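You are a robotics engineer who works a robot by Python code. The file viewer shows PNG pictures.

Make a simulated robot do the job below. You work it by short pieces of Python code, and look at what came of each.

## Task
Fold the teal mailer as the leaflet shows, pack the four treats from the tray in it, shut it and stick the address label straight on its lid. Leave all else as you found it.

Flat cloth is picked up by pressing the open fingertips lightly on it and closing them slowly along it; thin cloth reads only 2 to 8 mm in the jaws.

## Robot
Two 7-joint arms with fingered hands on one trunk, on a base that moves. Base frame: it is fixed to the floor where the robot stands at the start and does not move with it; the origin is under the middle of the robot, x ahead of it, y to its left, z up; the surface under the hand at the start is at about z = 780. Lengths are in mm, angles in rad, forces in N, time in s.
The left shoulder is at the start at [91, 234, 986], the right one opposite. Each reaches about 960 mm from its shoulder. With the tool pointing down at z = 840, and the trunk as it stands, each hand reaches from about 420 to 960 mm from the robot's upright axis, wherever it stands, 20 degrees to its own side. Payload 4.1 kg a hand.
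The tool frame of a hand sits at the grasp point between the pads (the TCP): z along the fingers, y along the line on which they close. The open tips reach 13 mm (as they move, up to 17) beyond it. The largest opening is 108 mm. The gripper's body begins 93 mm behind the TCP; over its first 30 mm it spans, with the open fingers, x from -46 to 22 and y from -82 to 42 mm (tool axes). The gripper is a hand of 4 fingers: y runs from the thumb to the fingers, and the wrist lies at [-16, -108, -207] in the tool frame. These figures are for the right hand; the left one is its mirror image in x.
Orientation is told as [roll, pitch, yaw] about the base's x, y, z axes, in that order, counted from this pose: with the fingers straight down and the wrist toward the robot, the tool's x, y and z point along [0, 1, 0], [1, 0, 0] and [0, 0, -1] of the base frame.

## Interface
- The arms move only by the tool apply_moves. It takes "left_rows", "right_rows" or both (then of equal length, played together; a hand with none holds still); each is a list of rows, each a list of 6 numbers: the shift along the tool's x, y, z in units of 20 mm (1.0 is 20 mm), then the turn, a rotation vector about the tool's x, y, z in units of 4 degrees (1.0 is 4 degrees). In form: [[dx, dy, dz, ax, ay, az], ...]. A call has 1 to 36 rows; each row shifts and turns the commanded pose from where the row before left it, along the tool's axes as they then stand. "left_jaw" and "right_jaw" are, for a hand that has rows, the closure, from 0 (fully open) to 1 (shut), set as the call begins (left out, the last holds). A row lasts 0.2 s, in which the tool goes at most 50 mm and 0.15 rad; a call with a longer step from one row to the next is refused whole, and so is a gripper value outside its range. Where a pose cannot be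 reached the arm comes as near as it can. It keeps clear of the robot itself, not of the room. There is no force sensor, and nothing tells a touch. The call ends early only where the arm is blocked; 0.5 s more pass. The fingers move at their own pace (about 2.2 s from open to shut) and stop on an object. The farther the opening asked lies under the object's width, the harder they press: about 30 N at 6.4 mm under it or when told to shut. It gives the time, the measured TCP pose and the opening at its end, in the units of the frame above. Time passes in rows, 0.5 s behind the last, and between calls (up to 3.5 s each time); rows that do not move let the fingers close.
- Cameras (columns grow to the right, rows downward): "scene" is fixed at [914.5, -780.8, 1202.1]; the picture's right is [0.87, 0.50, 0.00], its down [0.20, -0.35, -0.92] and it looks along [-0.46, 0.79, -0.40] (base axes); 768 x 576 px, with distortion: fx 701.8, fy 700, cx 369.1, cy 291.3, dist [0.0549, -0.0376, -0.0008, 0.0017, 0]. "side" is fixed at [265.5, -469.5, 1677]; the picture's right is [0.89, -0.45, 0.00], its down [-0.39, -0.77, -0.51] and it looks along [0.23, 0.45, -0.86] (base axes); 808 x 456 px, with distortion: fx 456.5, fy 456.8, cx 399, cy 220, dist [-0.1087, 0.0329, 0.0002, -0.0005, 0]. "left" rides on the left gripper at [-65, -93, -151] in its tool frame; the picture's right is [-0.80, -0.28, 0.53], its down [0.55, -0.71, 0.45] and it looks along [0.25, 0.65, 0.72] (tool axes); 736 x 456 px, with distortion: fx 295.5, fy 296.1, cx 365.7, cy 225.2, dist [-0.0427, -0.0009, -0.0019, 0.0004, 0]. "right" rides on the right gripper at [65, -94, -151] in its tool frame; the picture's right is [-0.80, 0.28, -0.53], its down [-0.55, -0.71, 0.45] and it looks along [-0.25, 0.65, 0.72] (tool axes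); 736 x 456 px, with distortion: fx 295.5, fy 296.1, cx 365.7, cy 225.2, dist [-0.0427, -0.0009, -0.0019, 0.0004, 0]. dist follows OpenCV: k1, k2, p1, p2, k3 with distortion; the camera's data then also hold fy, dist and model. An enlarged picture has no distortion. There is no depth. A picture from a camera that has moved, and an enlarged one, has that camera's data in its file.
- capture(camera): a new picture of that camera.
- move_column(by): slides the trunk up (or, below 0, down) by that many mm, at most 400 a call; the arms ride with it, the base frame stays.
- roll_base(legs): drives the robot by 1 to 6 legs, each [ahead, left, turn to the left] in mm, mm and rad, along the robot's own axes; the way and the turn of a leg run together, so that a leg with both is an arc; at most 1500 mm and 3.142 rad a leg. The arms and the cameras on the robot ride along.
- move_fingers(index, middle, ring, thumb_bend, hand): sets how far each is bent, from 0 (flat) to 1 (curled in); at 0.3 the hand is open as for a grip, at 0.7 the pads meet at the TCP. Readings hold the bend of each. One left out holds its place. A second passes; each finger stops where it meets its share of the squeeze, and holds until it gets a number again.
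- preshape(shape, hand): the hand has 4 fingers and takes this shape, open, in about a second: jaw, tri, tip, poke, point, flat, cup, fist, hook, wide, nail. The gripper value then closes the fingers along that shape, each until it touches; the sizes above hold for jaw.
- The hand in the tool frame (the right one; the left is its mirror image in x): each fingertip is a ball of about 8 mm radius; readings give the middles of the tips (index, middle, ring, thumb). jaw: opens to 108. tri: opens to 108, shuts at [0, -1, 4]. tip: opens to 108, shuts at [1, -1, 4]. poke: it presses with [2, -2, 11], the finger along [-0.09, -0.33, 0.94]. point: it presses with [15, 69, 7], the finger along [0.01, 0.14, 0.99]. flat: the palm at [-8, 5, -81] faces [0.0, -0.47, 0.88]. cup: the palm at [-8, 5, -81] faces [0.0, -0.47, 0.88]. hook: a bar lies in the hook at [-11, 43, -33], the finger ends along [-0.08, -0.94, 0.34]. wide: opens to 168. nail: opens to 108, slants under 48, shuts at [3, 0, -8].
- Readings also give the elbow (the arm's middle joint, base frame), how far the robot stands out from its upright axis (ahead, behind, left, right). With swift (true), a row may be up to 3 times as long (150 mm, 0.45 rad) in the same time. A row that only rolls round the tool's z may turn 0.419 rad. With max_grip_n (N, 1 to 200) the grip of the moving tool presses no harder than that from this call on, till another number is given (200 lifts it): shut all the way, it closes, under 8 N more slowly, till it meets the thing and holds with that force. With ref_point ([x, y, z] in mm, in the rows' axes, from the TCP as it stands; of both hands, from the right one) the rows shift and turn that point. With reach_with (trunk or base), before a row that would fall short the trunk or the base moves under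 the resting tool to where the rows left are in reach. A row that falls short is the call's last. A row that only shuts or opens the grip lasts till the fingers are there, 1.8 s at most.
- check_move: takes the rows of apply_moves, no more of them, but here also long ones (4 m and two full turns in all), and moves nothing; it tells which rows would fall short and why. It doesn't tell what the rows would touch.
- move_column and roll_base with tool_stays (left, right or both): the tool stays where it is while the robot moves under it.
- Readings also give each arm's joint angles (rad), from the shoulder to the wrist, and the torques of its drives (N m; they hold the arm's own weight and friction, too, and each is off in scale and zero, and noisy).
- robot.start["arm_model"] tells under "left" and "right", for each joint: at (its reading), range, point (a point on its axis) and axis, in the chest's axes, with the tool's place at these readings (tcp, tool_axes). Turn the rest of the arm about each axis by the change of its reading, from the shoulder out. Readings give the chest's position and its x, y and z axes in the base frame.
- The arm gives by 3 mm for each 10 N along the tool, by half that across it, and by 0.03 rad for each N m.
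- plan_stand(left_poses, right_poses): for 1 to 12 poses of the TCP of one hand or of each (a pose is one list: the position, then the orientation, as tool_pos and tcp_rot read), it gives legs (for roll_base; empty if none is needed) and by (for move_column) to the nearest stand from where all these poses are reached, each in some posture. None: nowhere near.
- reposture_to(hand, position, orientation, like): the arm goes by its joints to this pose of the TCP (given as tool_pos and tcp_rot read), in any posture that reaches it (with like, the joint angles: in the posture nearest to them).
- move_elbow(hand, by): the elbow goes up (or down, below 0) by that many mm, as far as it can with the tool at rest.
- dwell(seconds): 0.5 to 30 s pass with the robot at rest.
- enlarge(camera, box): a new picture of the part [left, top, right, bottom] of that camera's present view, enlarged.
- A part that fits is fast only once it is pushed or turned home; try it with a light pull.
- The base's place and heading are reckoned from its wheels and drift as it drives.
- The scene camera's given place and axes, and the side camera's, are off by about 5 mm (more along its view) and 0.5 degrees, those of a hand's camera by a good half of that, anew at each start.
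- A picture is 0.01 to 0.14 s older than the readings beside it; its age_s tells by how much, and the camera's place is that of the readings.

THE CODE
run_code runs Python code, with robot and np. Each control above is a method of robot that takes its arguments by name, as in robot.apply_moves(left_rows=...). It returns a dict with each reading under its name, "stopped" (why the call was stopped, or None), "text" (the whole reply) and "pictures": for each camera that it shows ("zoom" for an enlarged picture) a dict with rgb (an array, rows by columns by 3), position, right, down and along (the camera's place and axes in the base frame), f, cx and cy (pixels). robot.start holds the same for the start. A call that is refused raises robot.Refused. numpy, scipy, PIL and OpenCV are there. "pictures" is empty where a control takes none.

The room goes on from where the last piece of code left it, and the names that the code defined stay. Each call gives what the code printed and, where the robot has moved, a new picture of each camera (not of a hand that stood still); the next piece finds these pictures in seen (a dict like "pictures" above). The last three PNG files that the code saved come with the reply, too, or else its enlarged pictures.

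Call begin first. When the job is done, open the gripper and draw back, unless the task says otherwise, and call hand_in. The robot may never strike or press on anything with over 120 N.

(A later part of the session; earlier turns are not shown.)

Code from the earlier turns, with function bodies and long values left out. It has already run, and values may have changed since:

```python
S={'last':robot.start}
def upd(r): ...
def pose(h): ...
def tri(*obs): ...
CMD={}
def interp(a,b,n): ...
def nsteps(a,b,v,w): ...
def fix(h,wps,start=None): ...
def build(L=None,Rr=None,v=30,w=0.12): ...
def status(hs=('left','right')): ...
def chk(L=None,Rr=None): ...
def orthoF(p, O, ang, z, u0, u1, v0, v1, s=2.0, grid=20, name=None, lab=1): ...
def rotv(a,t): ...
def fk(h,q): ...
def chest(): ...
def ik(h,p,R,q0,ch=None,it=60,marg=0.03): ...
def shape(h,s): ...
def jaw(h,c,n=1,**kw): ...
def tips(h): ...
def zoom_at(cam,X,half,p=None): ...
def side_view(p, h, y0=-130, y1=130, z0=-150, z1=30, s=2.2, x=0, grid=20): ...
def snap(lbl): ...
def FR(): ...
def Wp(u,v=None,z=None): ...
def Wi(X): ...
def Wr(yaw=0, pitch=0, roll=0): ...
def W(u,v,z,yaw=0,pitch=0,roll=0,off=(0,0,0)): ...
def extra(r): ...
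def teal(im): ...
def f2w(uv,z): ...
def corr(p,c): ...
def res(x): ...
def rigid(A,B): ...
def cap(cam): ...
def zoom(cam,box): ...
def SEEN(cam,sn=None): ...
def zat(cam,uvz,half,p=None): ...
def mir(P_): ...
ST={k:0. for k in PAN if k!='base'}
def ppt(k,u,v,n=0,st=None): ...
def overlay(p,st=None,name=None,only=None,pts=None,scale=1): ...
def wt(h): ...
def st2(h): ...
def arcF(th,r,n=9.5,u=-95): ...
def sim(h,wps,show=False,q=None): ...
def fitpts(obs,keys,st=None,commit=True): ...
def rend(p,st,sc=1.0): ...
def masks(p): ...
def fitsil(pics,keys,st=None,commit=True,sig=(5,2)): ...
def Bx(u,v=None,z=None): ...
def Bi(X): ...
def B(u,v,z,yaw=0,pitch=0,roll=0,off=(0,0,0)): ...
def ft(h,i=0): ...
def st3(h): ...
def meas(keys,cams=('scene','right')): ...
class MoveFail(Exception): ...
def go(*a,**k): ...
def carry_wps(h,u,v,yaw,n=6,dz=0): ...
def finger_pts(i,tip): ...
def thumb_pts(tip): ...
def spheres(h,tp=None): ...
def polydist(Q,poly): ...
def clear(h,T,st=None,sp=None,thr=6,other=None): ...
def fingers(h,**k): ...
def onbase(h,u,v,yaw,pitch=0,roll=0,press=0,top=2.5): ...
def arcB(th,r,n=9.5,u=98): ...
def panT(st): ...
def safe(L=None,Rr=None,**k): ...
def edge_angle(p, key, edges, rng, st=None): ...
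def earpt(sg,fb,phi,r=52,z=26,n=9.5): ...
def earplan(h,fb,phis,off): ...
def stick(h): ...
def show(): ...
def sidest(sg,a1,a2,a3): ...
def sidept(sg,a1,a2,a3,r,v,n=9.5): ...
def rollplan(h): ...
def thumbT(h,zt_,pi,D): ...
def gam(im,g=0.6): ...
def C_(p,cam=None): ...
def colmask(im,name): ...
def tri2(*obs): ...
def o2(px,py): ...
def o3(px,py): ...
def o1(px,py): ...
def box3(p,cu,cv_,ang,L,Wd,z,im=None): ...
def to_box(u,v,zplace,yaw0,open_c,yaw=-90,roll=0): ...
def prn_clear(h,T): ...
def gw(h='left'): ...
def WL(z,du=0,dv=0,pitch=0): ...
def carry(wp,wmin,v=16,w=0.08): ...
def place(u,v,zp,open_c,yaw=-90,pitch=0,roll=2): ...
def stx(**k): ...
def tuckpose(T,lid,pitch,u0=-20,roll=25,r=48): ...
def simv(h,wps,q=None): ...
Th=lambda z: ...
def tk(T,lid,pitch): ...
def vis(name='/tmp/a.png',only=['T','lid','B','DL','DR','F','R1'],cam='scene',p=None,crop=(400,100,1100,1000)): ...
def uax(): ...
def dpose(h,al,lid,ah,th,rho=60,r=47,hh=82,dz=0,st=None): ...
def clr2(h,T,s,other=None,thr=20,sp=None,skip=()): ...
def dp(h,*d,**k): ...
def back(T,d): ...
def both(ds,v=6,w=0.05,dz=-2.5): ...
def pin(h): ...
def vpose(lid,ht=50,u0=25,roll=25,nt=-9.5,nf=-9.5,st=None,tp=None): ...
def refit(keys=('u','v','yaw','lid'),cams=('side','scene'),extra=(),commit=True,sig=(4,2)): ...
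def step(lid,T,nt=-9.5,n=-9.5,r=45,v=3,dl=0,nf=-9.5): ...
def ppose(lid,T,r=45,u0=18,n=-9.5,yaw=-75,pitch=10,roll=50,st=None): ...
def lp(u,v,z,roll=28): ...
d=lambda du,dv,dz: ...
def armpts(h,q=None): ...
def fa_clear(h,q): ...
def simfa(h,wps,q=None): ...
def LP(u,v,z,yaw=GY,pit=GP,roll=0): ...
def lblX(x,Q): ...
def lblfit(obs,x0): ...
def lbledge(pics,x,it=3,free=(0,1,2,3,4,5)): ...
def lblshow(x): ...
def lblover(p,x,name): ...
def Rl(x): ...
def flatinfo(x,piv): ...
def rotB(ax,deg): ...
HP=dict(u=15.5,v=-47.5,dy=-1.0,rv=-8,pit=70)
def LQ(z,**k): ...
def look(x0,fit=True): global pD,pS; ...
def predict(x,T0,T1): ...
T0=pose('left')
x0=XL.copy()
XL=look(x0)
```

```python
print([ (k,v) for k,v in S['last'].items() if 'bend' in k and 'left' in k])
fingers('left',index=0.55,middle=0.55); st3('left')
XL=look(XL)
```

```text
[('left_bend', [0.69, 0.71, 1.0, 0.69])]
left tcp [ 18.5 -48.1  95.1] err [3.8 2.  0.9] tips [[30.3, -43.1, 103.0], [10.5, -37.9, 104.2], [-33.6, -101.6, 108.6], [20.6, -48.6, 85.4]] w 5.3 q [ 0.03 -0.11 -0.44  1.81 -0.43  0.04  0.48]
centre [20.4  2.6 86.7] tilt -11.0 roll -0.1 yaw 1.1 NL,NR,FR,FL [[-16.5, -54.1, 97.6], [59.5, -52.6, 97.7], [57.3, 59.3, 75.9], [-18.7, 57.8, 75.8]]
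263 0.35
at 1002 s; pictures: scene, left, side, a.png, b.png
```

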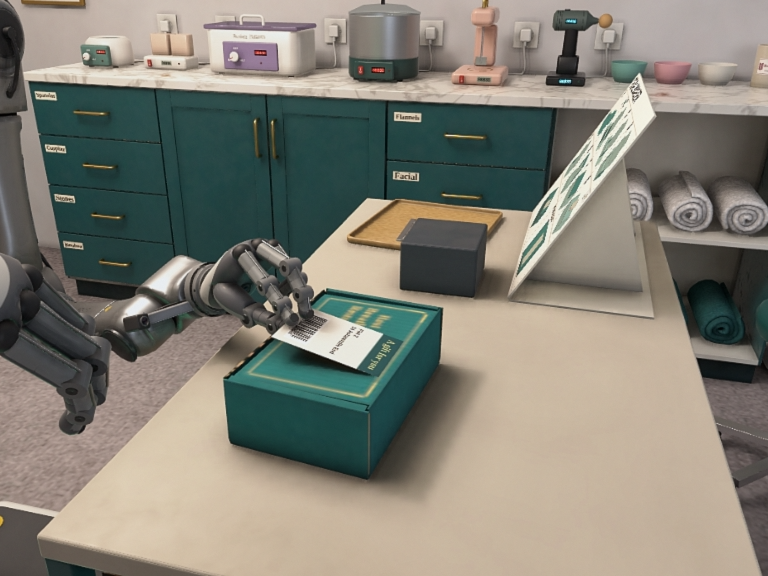

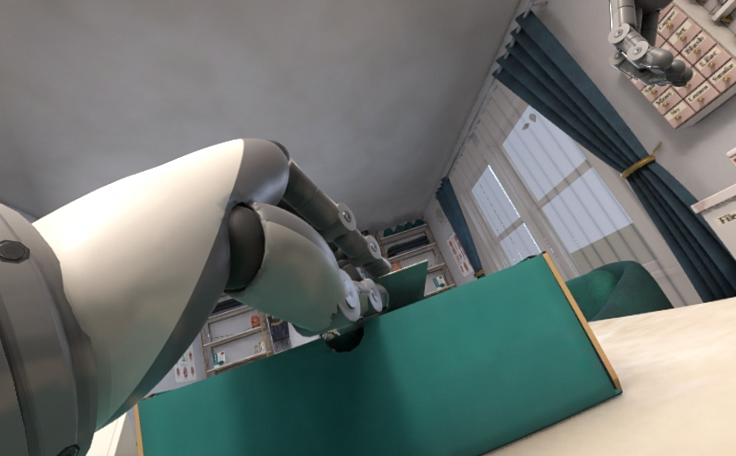

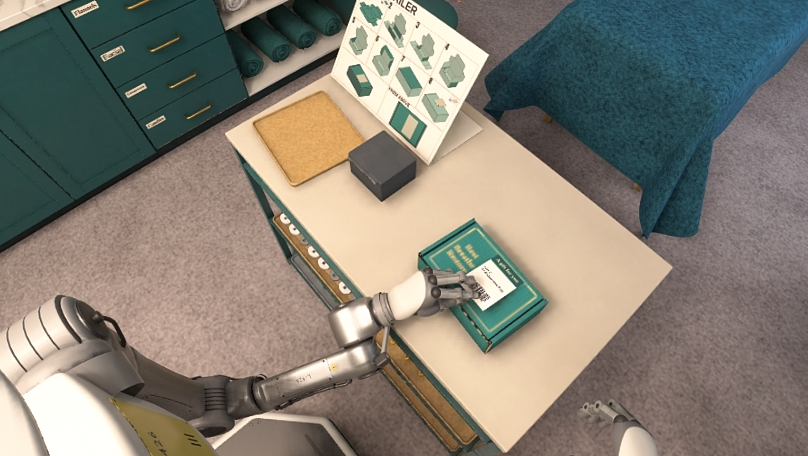

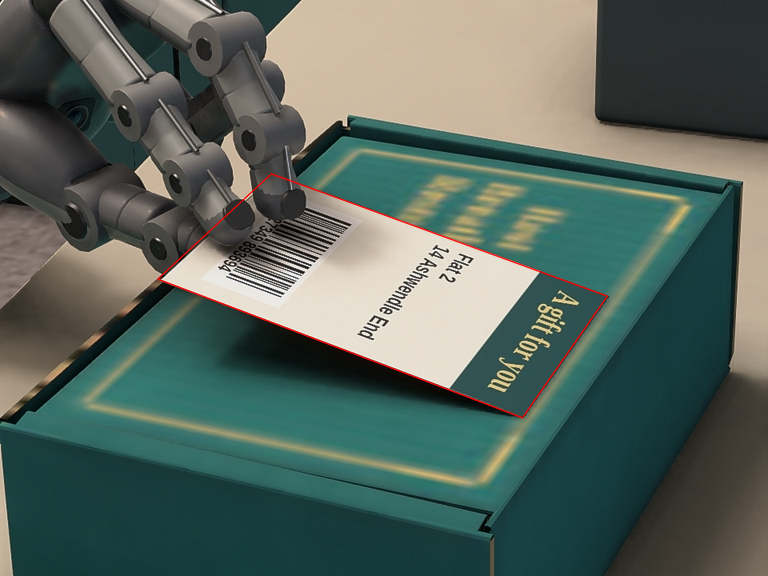

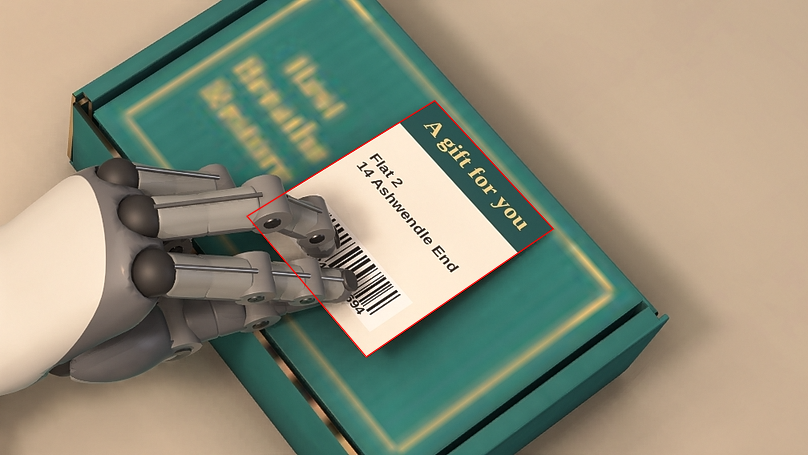

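```python
fingers('left',index=0.4,middle=0.4); st3('left')
go(L=[LQ(92,v=-51,u=15.5)],v=4); st3('left')
XL=look(XL)
```

```text
left tcp [ 18.5 -48.1  95.1] err [3.8 2.  0.9] tips [[28.2, -39.5, 108.9], [10.7, -34.6, 110.0], [-33.7, -101.5, 108.6], [20.6, -48.6, 85.4]] w 10.8 q [ 0.03 -0.11 -0.44  1.81 -0.43  0.04  0.48]
left tcp [ 17.3 -52.   93.2] err [3.6 2.2 0. ] tips [[26.6, -41.5, 111.2], [8.9, -34.5, 116.8], [-34.9, -105.4, 106.8], [19.4, -52.5, 83.5]] w 15.0 q [ 0.02 -0.11 -0.44  1.82 -0.43  0.04  0.48]
centre [20.5  2.3 85.9] tilt -10.1 roll -0.1 yaw 1.1 NL,NR,FR,FL [[-16.5, -54.5, 95.9], [59.5, -53.1, 95.9], [57.4, 59.1, 75.9], [-18.6, 57.7, 75.8]]
273 0.39
at 1004 s; pictures: scene, left, side, a.png, b.png
```

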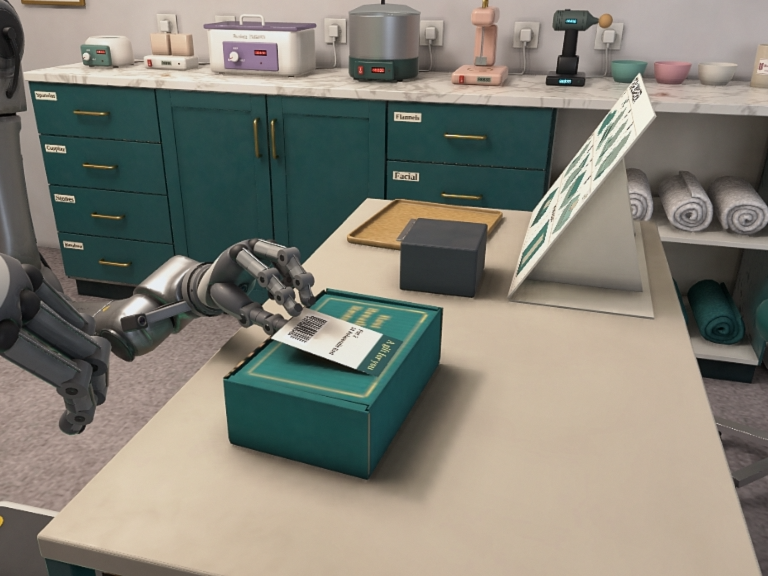

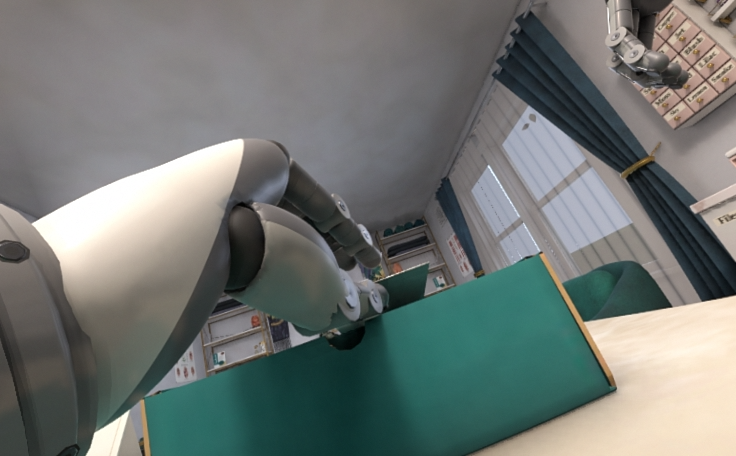

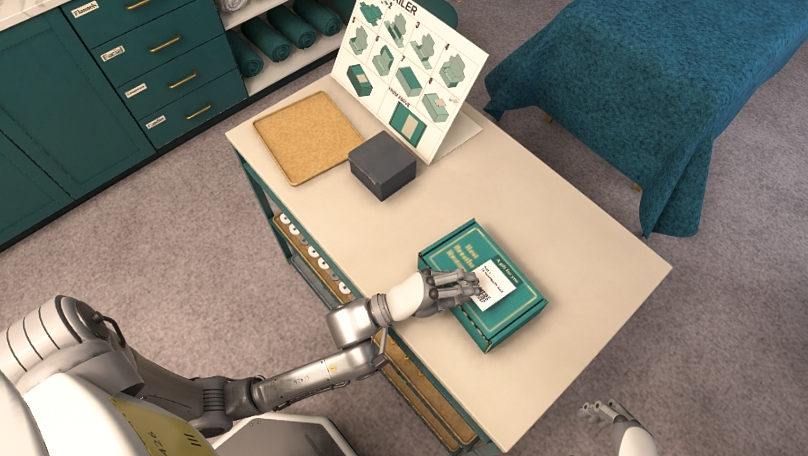

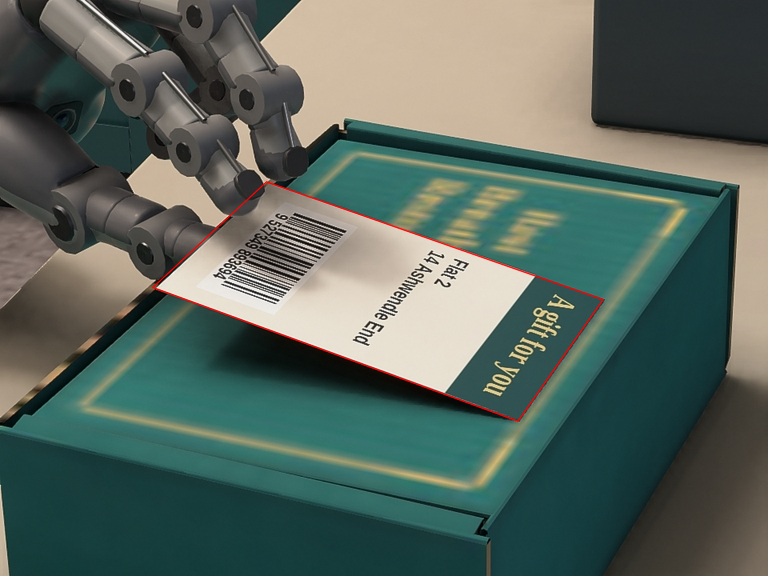

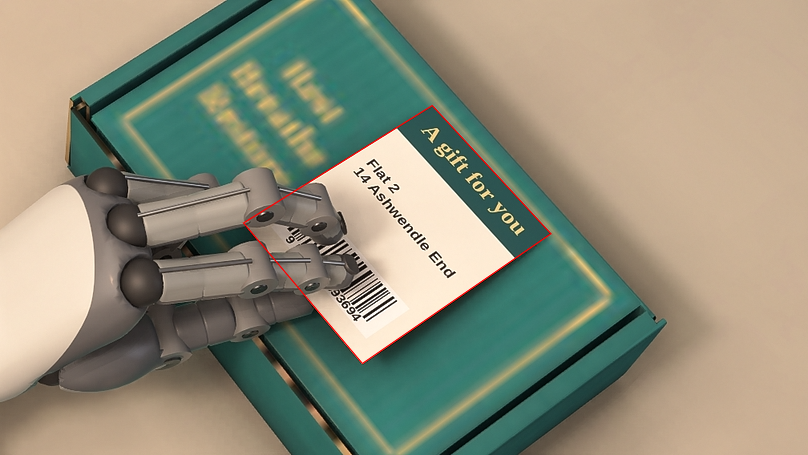

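```python
go(L=[LQ(92.5,v=-58,u=15.5),LQ(92.5,v=-72,u=15.5)],v=3); go(L=[LQ(125,v=-90,u=10)],v=10)
x0=XL.copy(); x0[:3]=Bx(20.5,1.5,74.5); x0[3]=1; x0[4]=0
XL=look(x0)
```

```text
centre [18.9  6.4 74.9] tilt 1.7 roll -0.1 yaw -0.0 NL,NR,FR,FL [[-19.1, -50.5, 73.1], [56.9, -50.6, 73.2], [56.9, 63.4, 76.7], [-19.1, 63.4, 76.5]]
300 0.29
at 1007 s; pictures: scene, left, side, a.png, b.png
```

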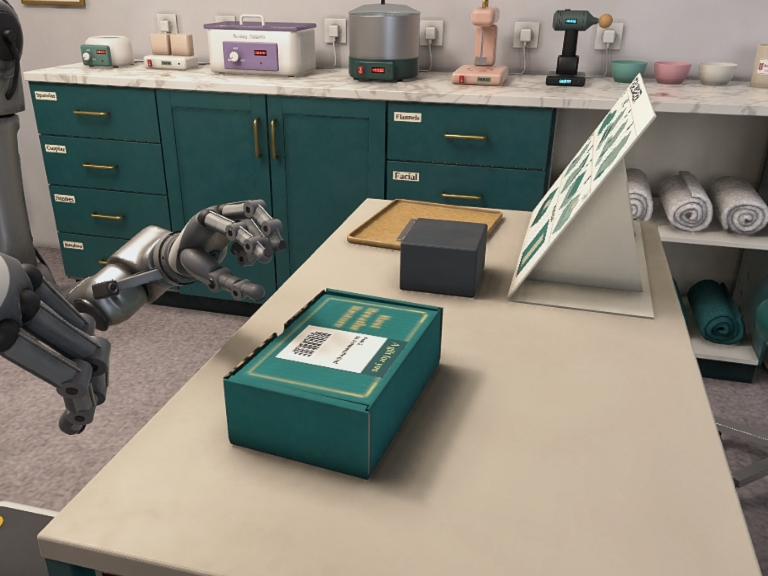

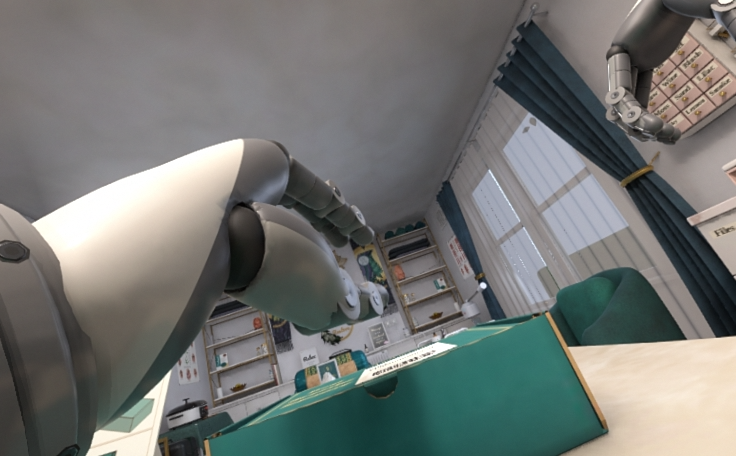

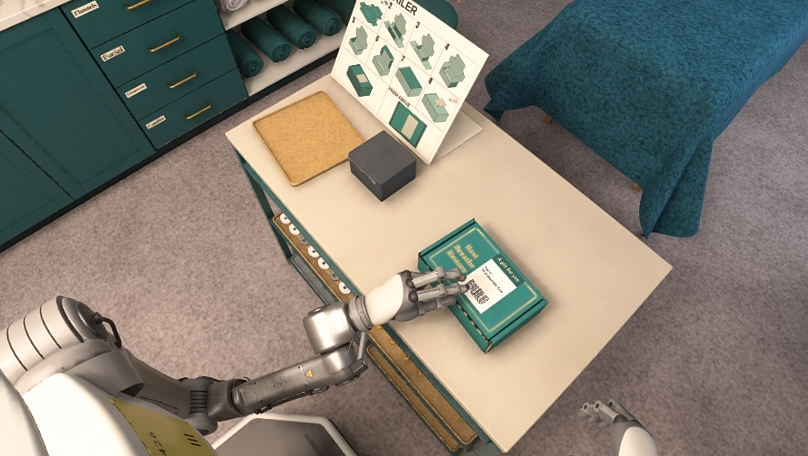

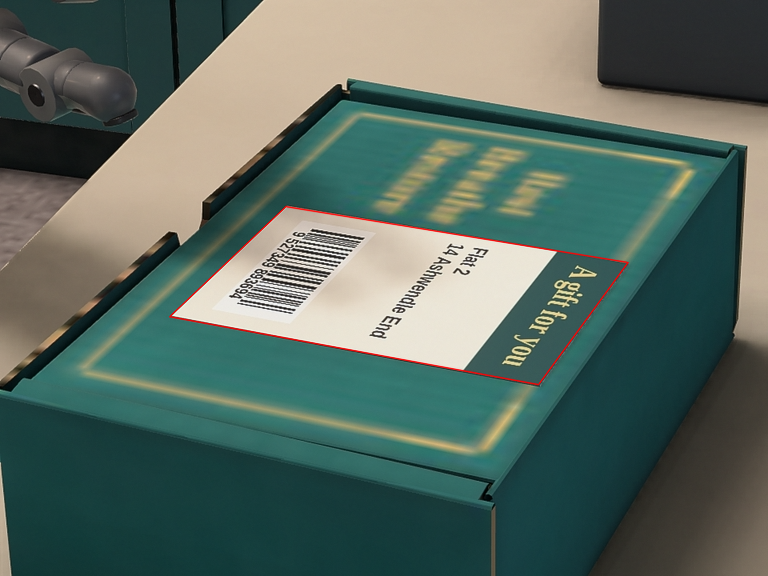

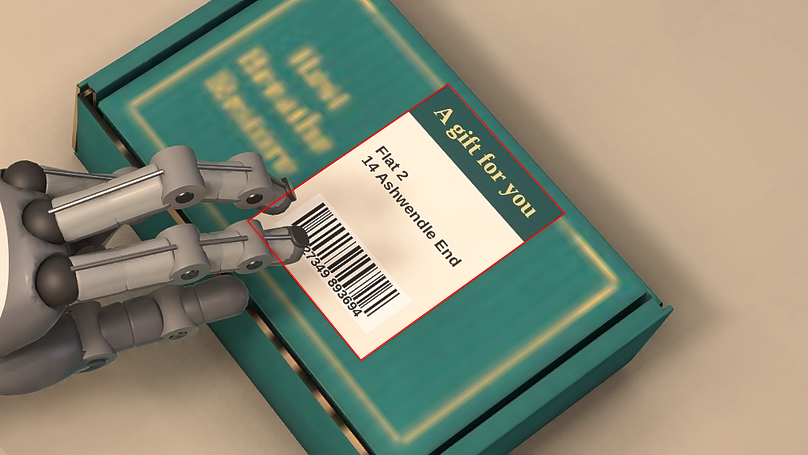

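```python
go(L=[LQ(150,v=-95,u=0)],v=12)
shape('left','poke'); upd(robot.dwell(seconds=0.6)); FO=ft('left'); print(FO)
wp=[B(-20,-70,160,-50,35,10),lp(15.5,-22,120)]
simfa('left',wp+[lp(15.5,-22,82)]); safe(L=wp,v=15,w=0.08)
go(L=[lp(15.5,-22,88)],v=6); print(np.round(Bi(wt('left')[0]),1)); XL=look(XL)
```

```text
[-2.9 -1.8  1.4]
   [-27. -77. 160.] err 0.0 margin 0.28 forearm 106 [ 0.76  0.88 -0.94  2.22  0.33 -0.68  0.71] [-169. -253.  218.]
   [ 14. -31. 123.] err 0.0 margin 0.33 forearm 167 [ 1.17  0.85 -1.32  2.01  0.64 -0.59  0.28] [-120. -189.  236.]
   [ 14. -31.  85.] err 0.0 margin 0.52 forearm 156 [ 1.1   0.82 -1.32  1.97  0.57 -0.56  0.27] [-120. -190.  198.]
[ 20.9 -20.1  87.8]
centre [18.8  6.3 74.7] tilt 1.8 roll -0.2 yaw 0.1 NL,NR,FR,FL [[-19.1, -50.7, 72.8], [56.9, -50.6, 73.1], [56.7, 63.4, 76.7], [-19.3, 63.2, 76.4]]
247 0.22
at 1017 s; pictures: scene, left, side, a.png, b.png
```

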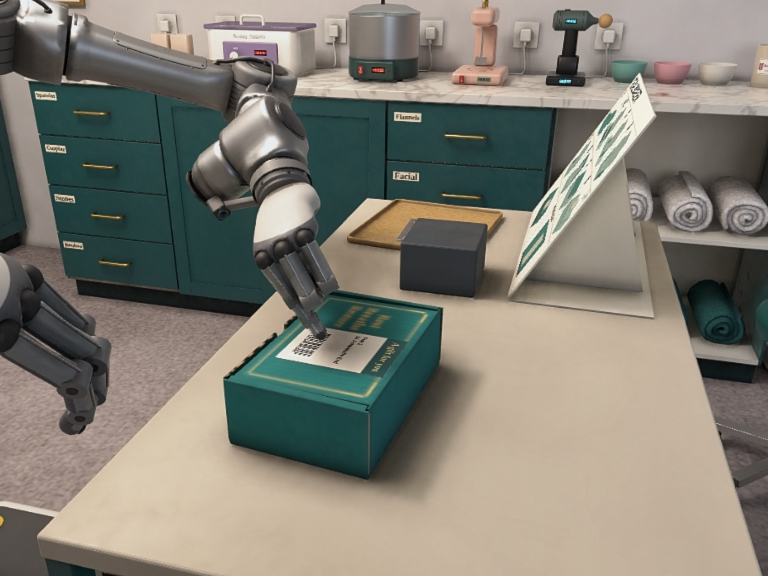

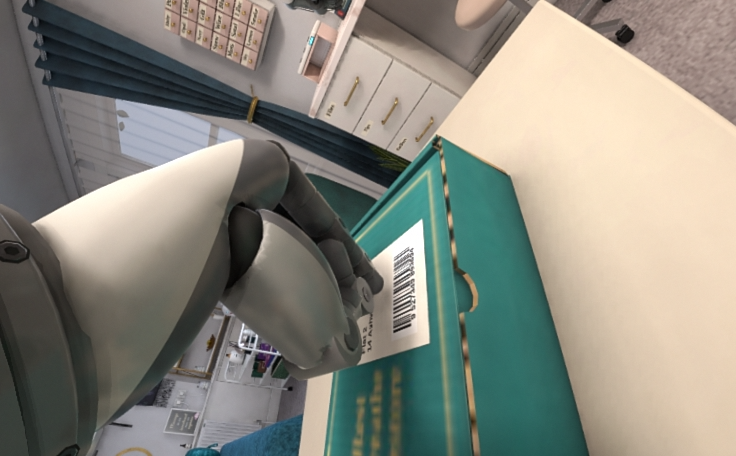

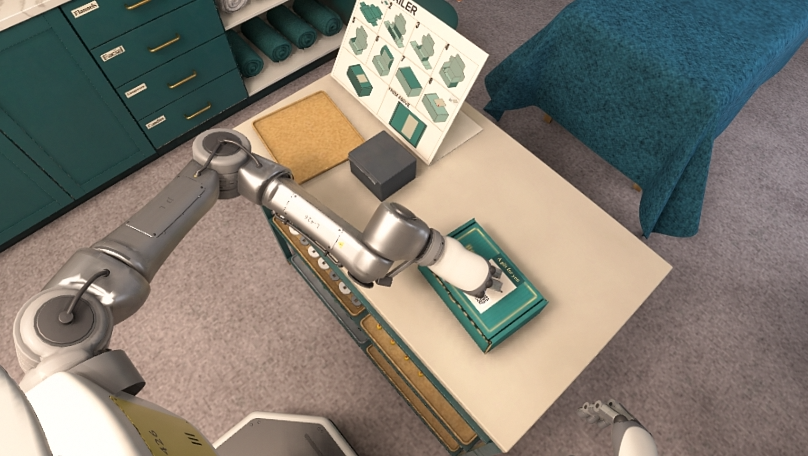

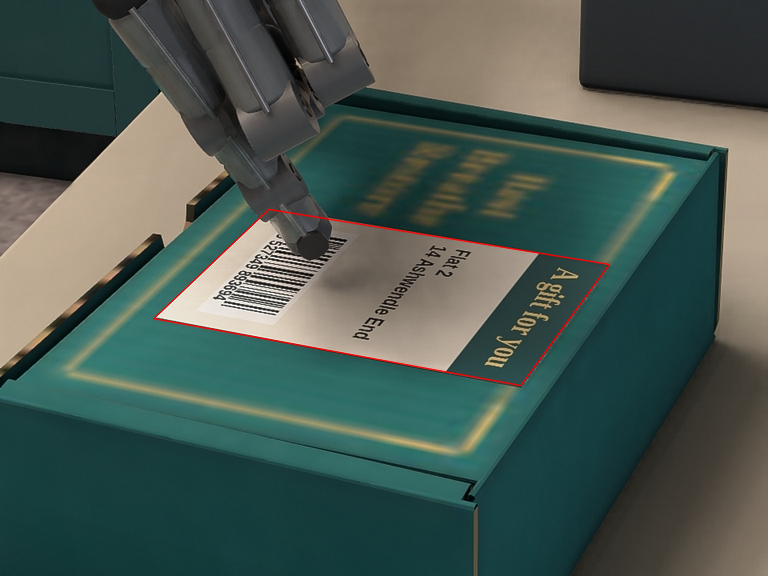

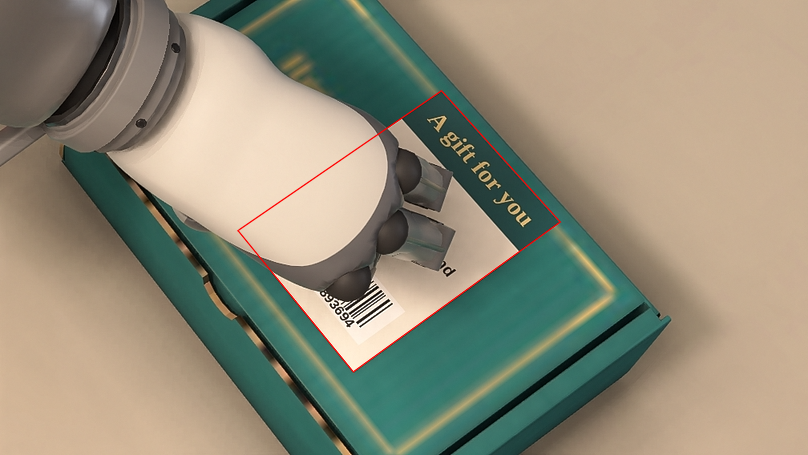

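```python
for z in (83,82,81,80):
    go(L=[lp(14.5,-22,86)],v=5); go(L=[lp(14.5,-22,z)],v=2); a=Bi(wt('left')[0])
    go(L=[lp(15.3,-27.3,z-0.15)],v=1.5); b=Bi(wt('left')[0]); go(L=[lp(15.3,-27.3,86)],v=4)
    print(z,np.round(a,1),np.round(b,1)); v0=Bi(XL[:3])[1]; XL=look(XL)
    if abs(Bi(XL[:3])[1]-v0)>0.8 or XL[3]>2.1: break
```

```text
83 [ 19.4 -19.   81.9] [ 20.8 -23.3  82.7]
centre [18.8  6.3 74.7] tilt 1.8 roll -0.2 yaw 0.1 NL,NR,FR,FL [[-19.1, -50.7, 72.8], [56.9, -50.6, 73.1], [56.7, 63.4, 76.7], [-19.3, 63.2, 76.4]]
242 0.23
82 [ 20.  -19.7  81.2] [ 20.1 -24.3  81.7]
centre [18.8  6.3 74.8] tilt 1.8 roll -0.2 yaw 0.1 NL,NR,FR,FL [[-19.1, -50.7, 72.9], [56.9, -50.6, 73.1], [56.7, 63.4, 76.7], [-19.3, 63.2, 76.4]]
244 0.23
81 [ 19.1 -20.1  78.8] [ 20.7 -24.7  79.6]
centre [18.8  6.3 74.8] tilt 1.8 roll -0.2 yaw 0.1 NL,NR,FR,FL [[-19.1, -50.7, 72.9], [56.9, -50.6, 73.1], [56.7, 63.4, 76.7], [-19.3, 63.2, 76.4]]
240 0.22
80 [ 19.  -20.8  79. ] [ 21.3 -25.2  79.9]
centre [18.8  6.3 74.4] tilt 2.1 roll -0.2 yaw 0.1 NL,NR,FR,FL [[-19.1, -50.7, 72.1], [56.9, -50.6, 72.4], [56.7, 63.3, 76.6], [-19.3, 63.2, 76.3]]
242 0.23
at 1030 s; pictures: scene, left, side, a.png, b.png
```

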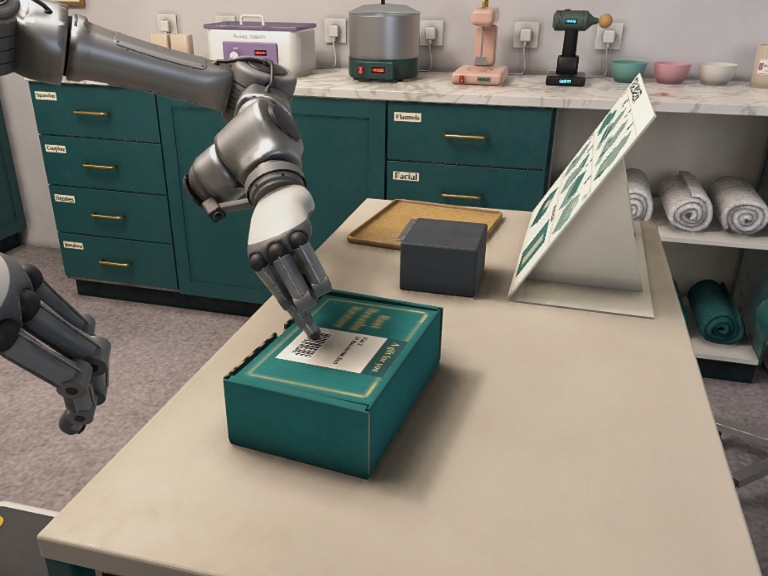

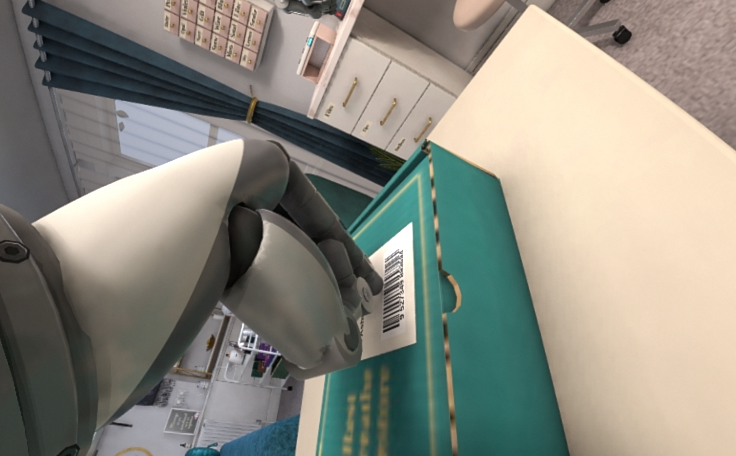

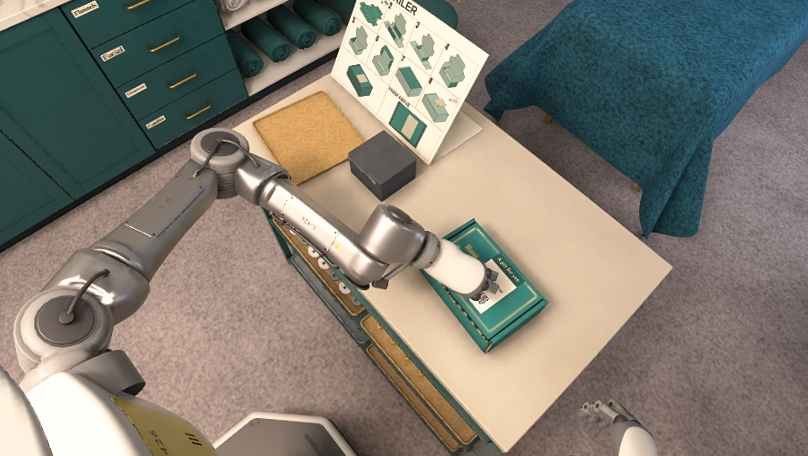

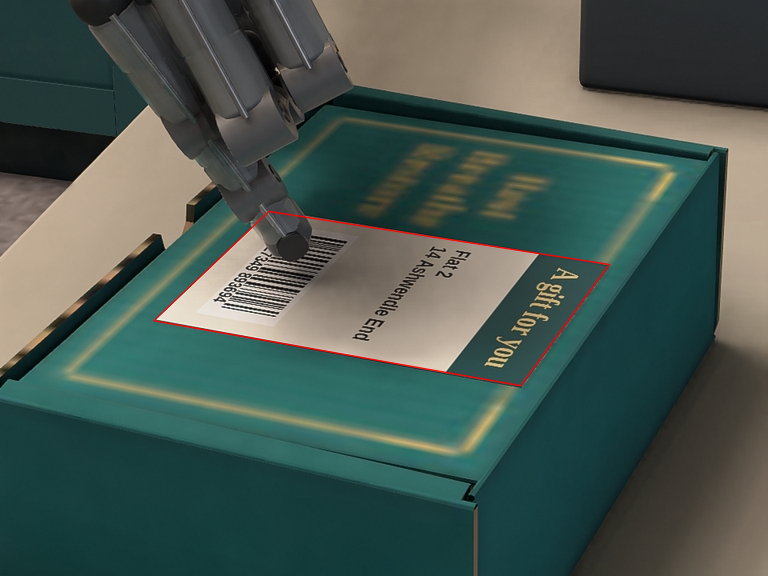

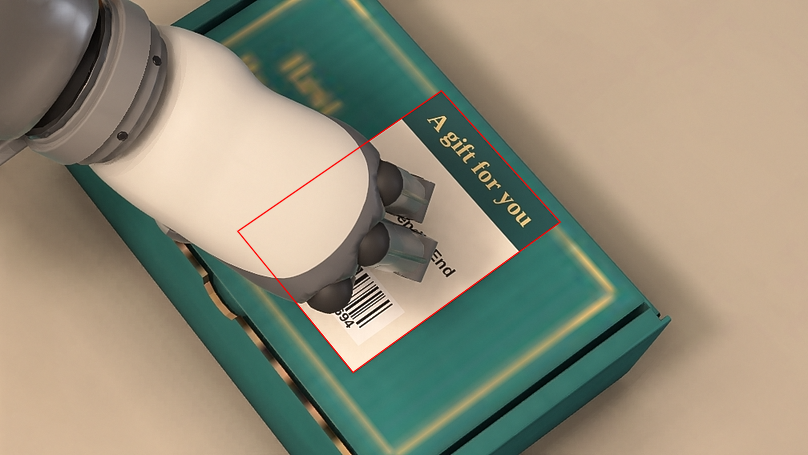

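```python
def press(u,v,depth=4):
    zc=83.7-(71-v)*0.05; cu,cv=u-4.5,v-2
    go(L=[lp(cu,cv,zc+8)],v=14); go(L=[lp(cu,cv,zc+1),lp(cu,cv,zc-depth)],v=3); upd(robot.dwell(seconds=0.6))
    print((u,v),np.round(Bi(wt('left')[0]),1),'err',np.round(Wi(pose('left')[0])-Wi(CMD['left'][0]),1),np.round(ft('left'),1))
    go(L=[lp(cu,cv,zc+8)],v=6)
for u,v in ((19,30),(19,52),(19,6)): press(u,v)
XL=look(XL)
```

```text
(19, 30) [18.8 31.7 81.3] err [2.9 1.2 4.2] [-1.9  0.1  3.1]
(19, 52) [20.1 53.8 79.6] err [3.3 0.9 2.7] [-2.5  0.6  4.5]
(19, 6) [21.4  7.7 77.7] err [4.8 1.  2.4] [-2.4  0.6  3.7]
centre [18.9  6.4 74. ] tilt 2.5 roll -0.3 yaw 0.1 NL,NR,FR,FL [[-19.0, -50.6, 71.4], [57.0, -50.5, 71.7], [56.8, 63.4, 76.7], [-19.2, 63.3, 76.3]]
223 0.16
at 1042 s; pictures: scene, left, side, a.png, b.png
```

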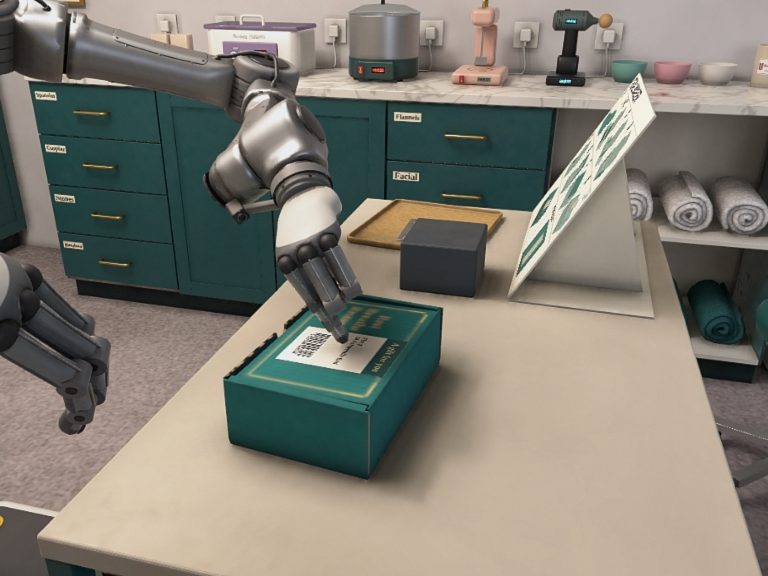

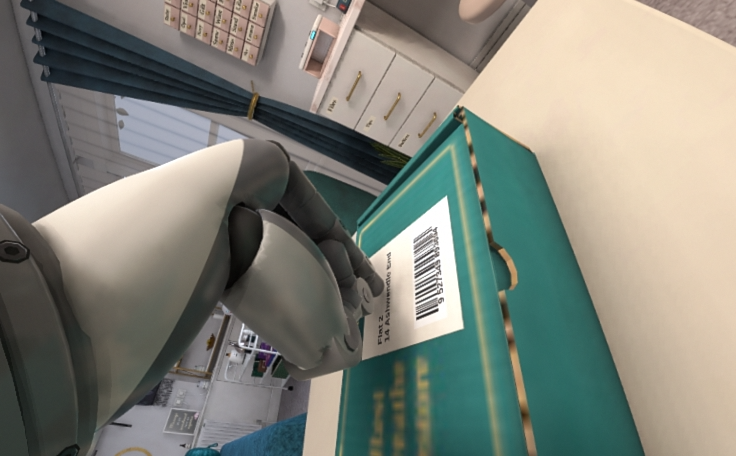

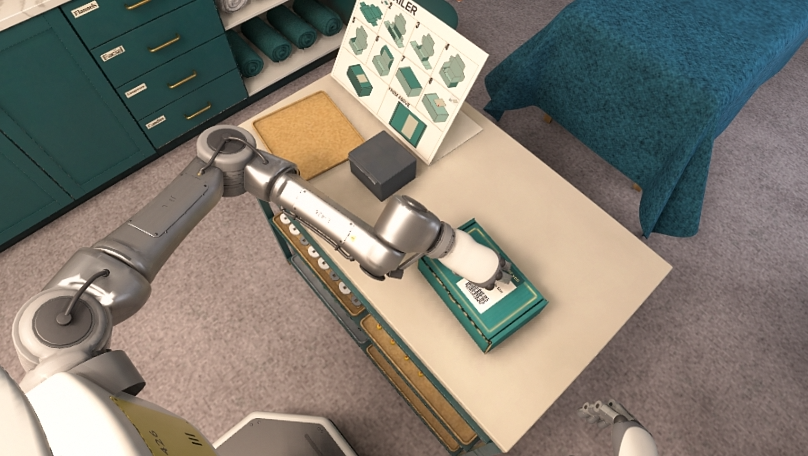

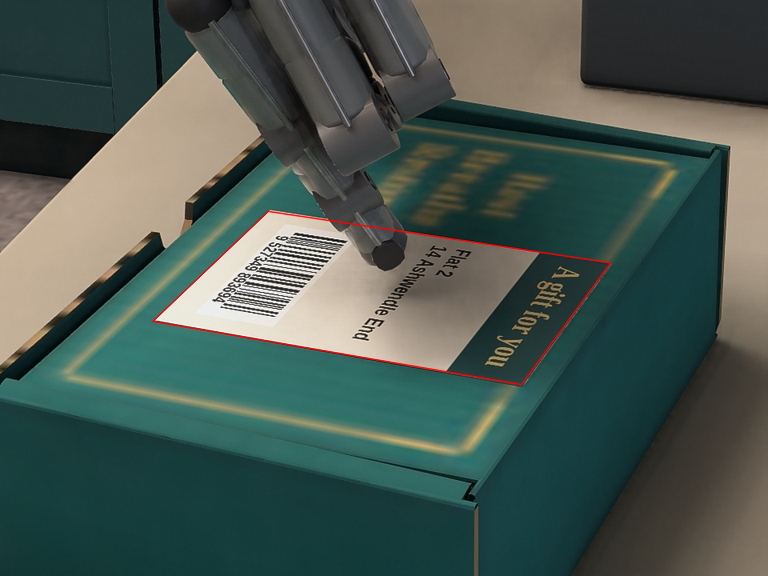

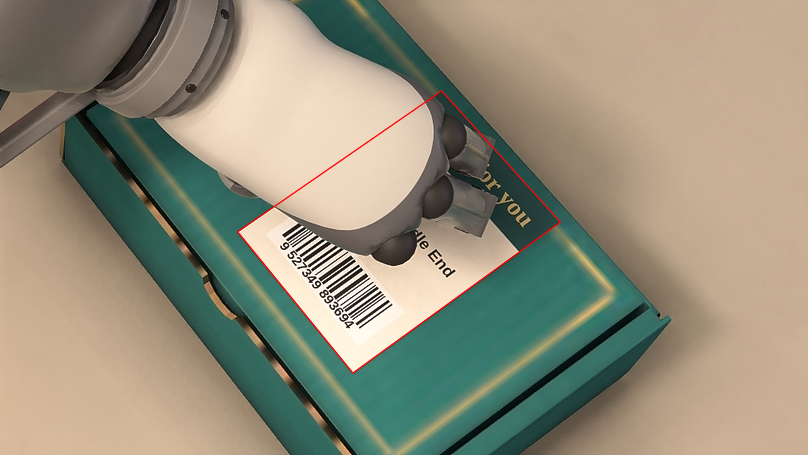

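```python
for u,v in ((-9,53),(47,53),(47,28),(47,4),(-9,28),(-9,4),(19,-17)): press(u,v)
XL=look(XL)
if XL[3]<3.2:
    for u,v in ((-9,-19),(47,-19),(47,-41),(19,-41),(-9,-41)): press(u,v,3.5)
    XL=look(XL)
```

```text
(-9, 53) [-8.2 54.7 81.5] err [4.1 1.  2.7] [-1.5  0.   2.7]
(47, 53) [48.  52.7 80.1] err [4.3 0.1 2.3] [-2.8 -0.6  3. ]
(47, 28) [48.7 27.2 78.7] err [ 4.4 -0.   2.4] [-3.5 -0.3  3. ]
(47, 4) [48.   4.1 77.5] err [4.7 0.8 2.1] [-3.  -1.   2.7]
(-9, 28) [-5.3 27.2 81.1] err [ 4.4 -1.3  3.7] [-2.6  2.   2.9]
(-9, 4) [-8.6  3.4 80.5] err [ 3.1 -0.7  3.8] [-1.9  0.3  2.1]
(19, -17) [ 19.3 -16.7  78.3] err [4.  1.1 4.5] [-3.3 -1.2  3.1]
centre [18.9  6.3 74. ] tilt 2.5 roll -0.3 yaw 0.1 NL,NR,FR,FL [[-19.0, -50.7, 71.3], [57.0, -50.6, 71.7], [56.7, 63.3, 76.6], [-19.3, 63.2, 76.3]]
245 0.23
(-9, -19) [ -6.3 -19.5  79.5] err [ 5.4 -0.6  4.2] [-2.5  0.1  2.7]
(47, -19) [ 49.9 -18.3  78.7] err [5.2 0.4 4.1] [-2.8  0.5  3.5]
(47, -41) [ 49.2 -41.   77.4] err [ 5.3 -0.6  3.3] [-2.  -0.2  3. ]
(19, -41) [ 20.2 -41.4  77.8] err [ 4.3 -0.8  3.7] [-2.  -0.2  3. ]
(-9, -41) [ -7.4 -39.9  76.2] err [4.4 0.2 2.8] [-2.1  0.1  3.9]
centre [18.9  6.3 74. ] tilt 2.5 roll -0.2 yaw 0.1 NL,NR,FR,FL [[-19.0, -50.7, 71.4], [57.0, -50.6, 71.7], [56.8, 63.3, 76.6], [-19.2, 63.2, 76.3]]
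266 0.21
at 1087 s; pictures: scene, left, side, a.png, b.png
```

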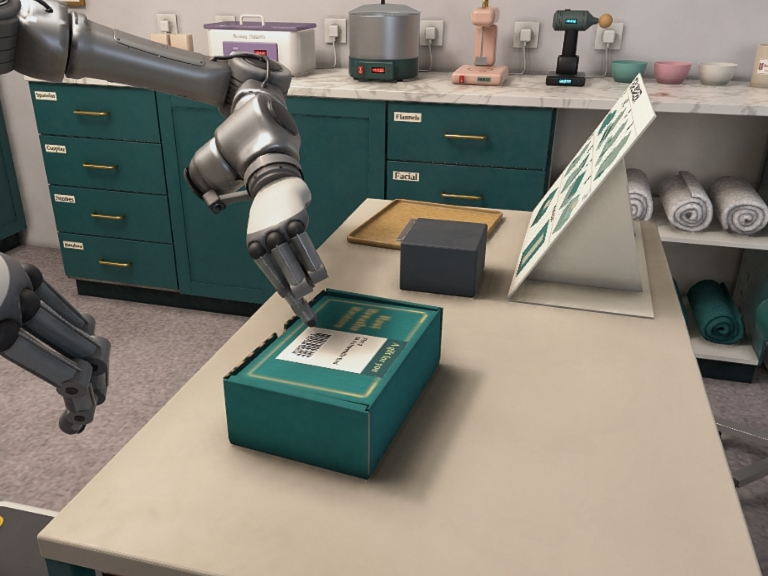

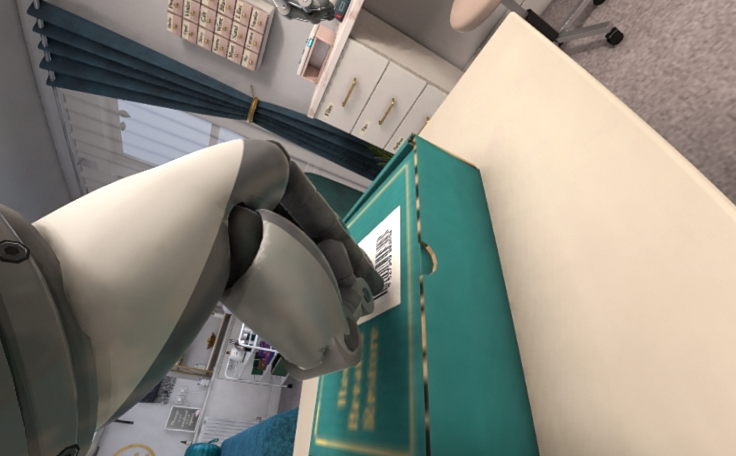

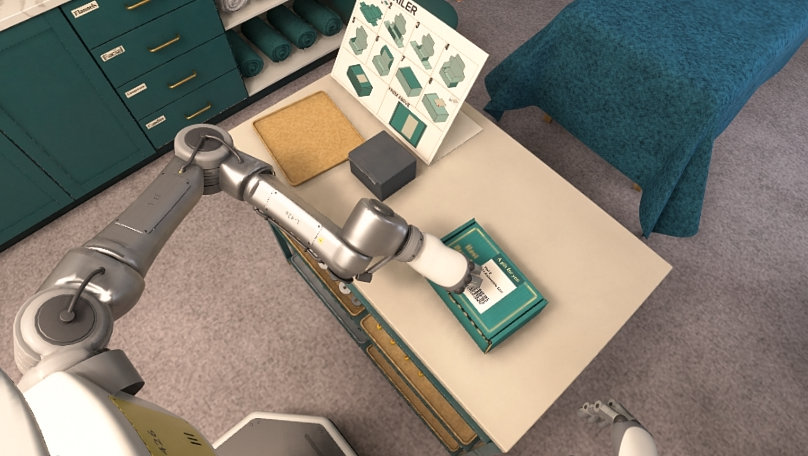

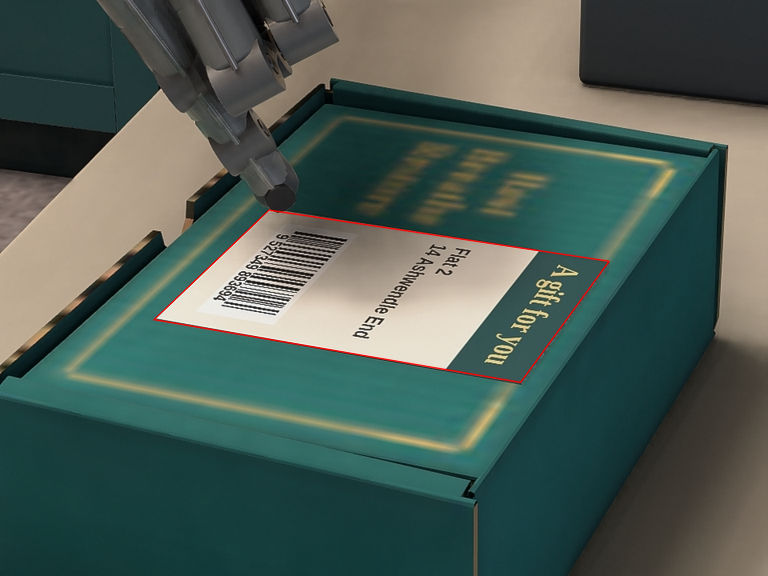

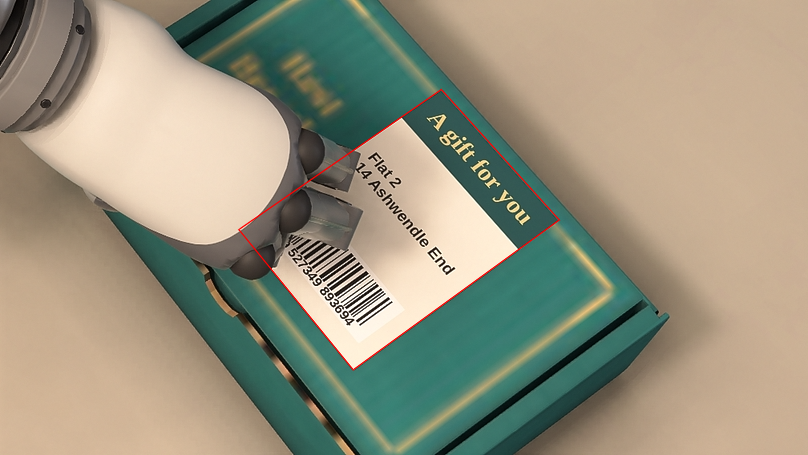

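```python
def zc(v): return 83.7-(71-v)*0.05
def fp(u,v,d): return lp(u-4.5,v-1,zc(v)-d)
go(L=[fp(19,6,-8)],v=14); go(L=[fp(19,6,-1),fp(19,6,6.5)],v=3); upd(robot.dwell(seconds=2)); print(np.round(Wi(pose('left')[0])-Wi(CMD['left'][0]),1))
go(L=[fp(19,6,3),fp(19,28,3)],v=4); print(np.round(Bi(wt('left')[0]),1),np.round(ft('left'),1)); go(L=[fp(19,28,-10)],v=6)
XL=look(XL); refit(keys=('u','v','yaw'),commit=False);
```

```text
[ 5.6 -1.   5.3]
[21.8 26.9 80.1] [-2.5  0.   2.3]
centre [18.9  6.4 74.1] tilt 2.5 roll -0.1 yaw 0.1 NL,NR,FR,FL [[-19.0, -50.6, 71.5], [57.0, -50.5, 71.7], [56.9, 63.4, 76.7], [-19.1, 63.3, 76.5]]
236 0.27
{'u': -0.4, 'v': -8.9, 'yaw': -5.8}
at 1095 s; pictures: scene, left, side, a.png, b.png
```

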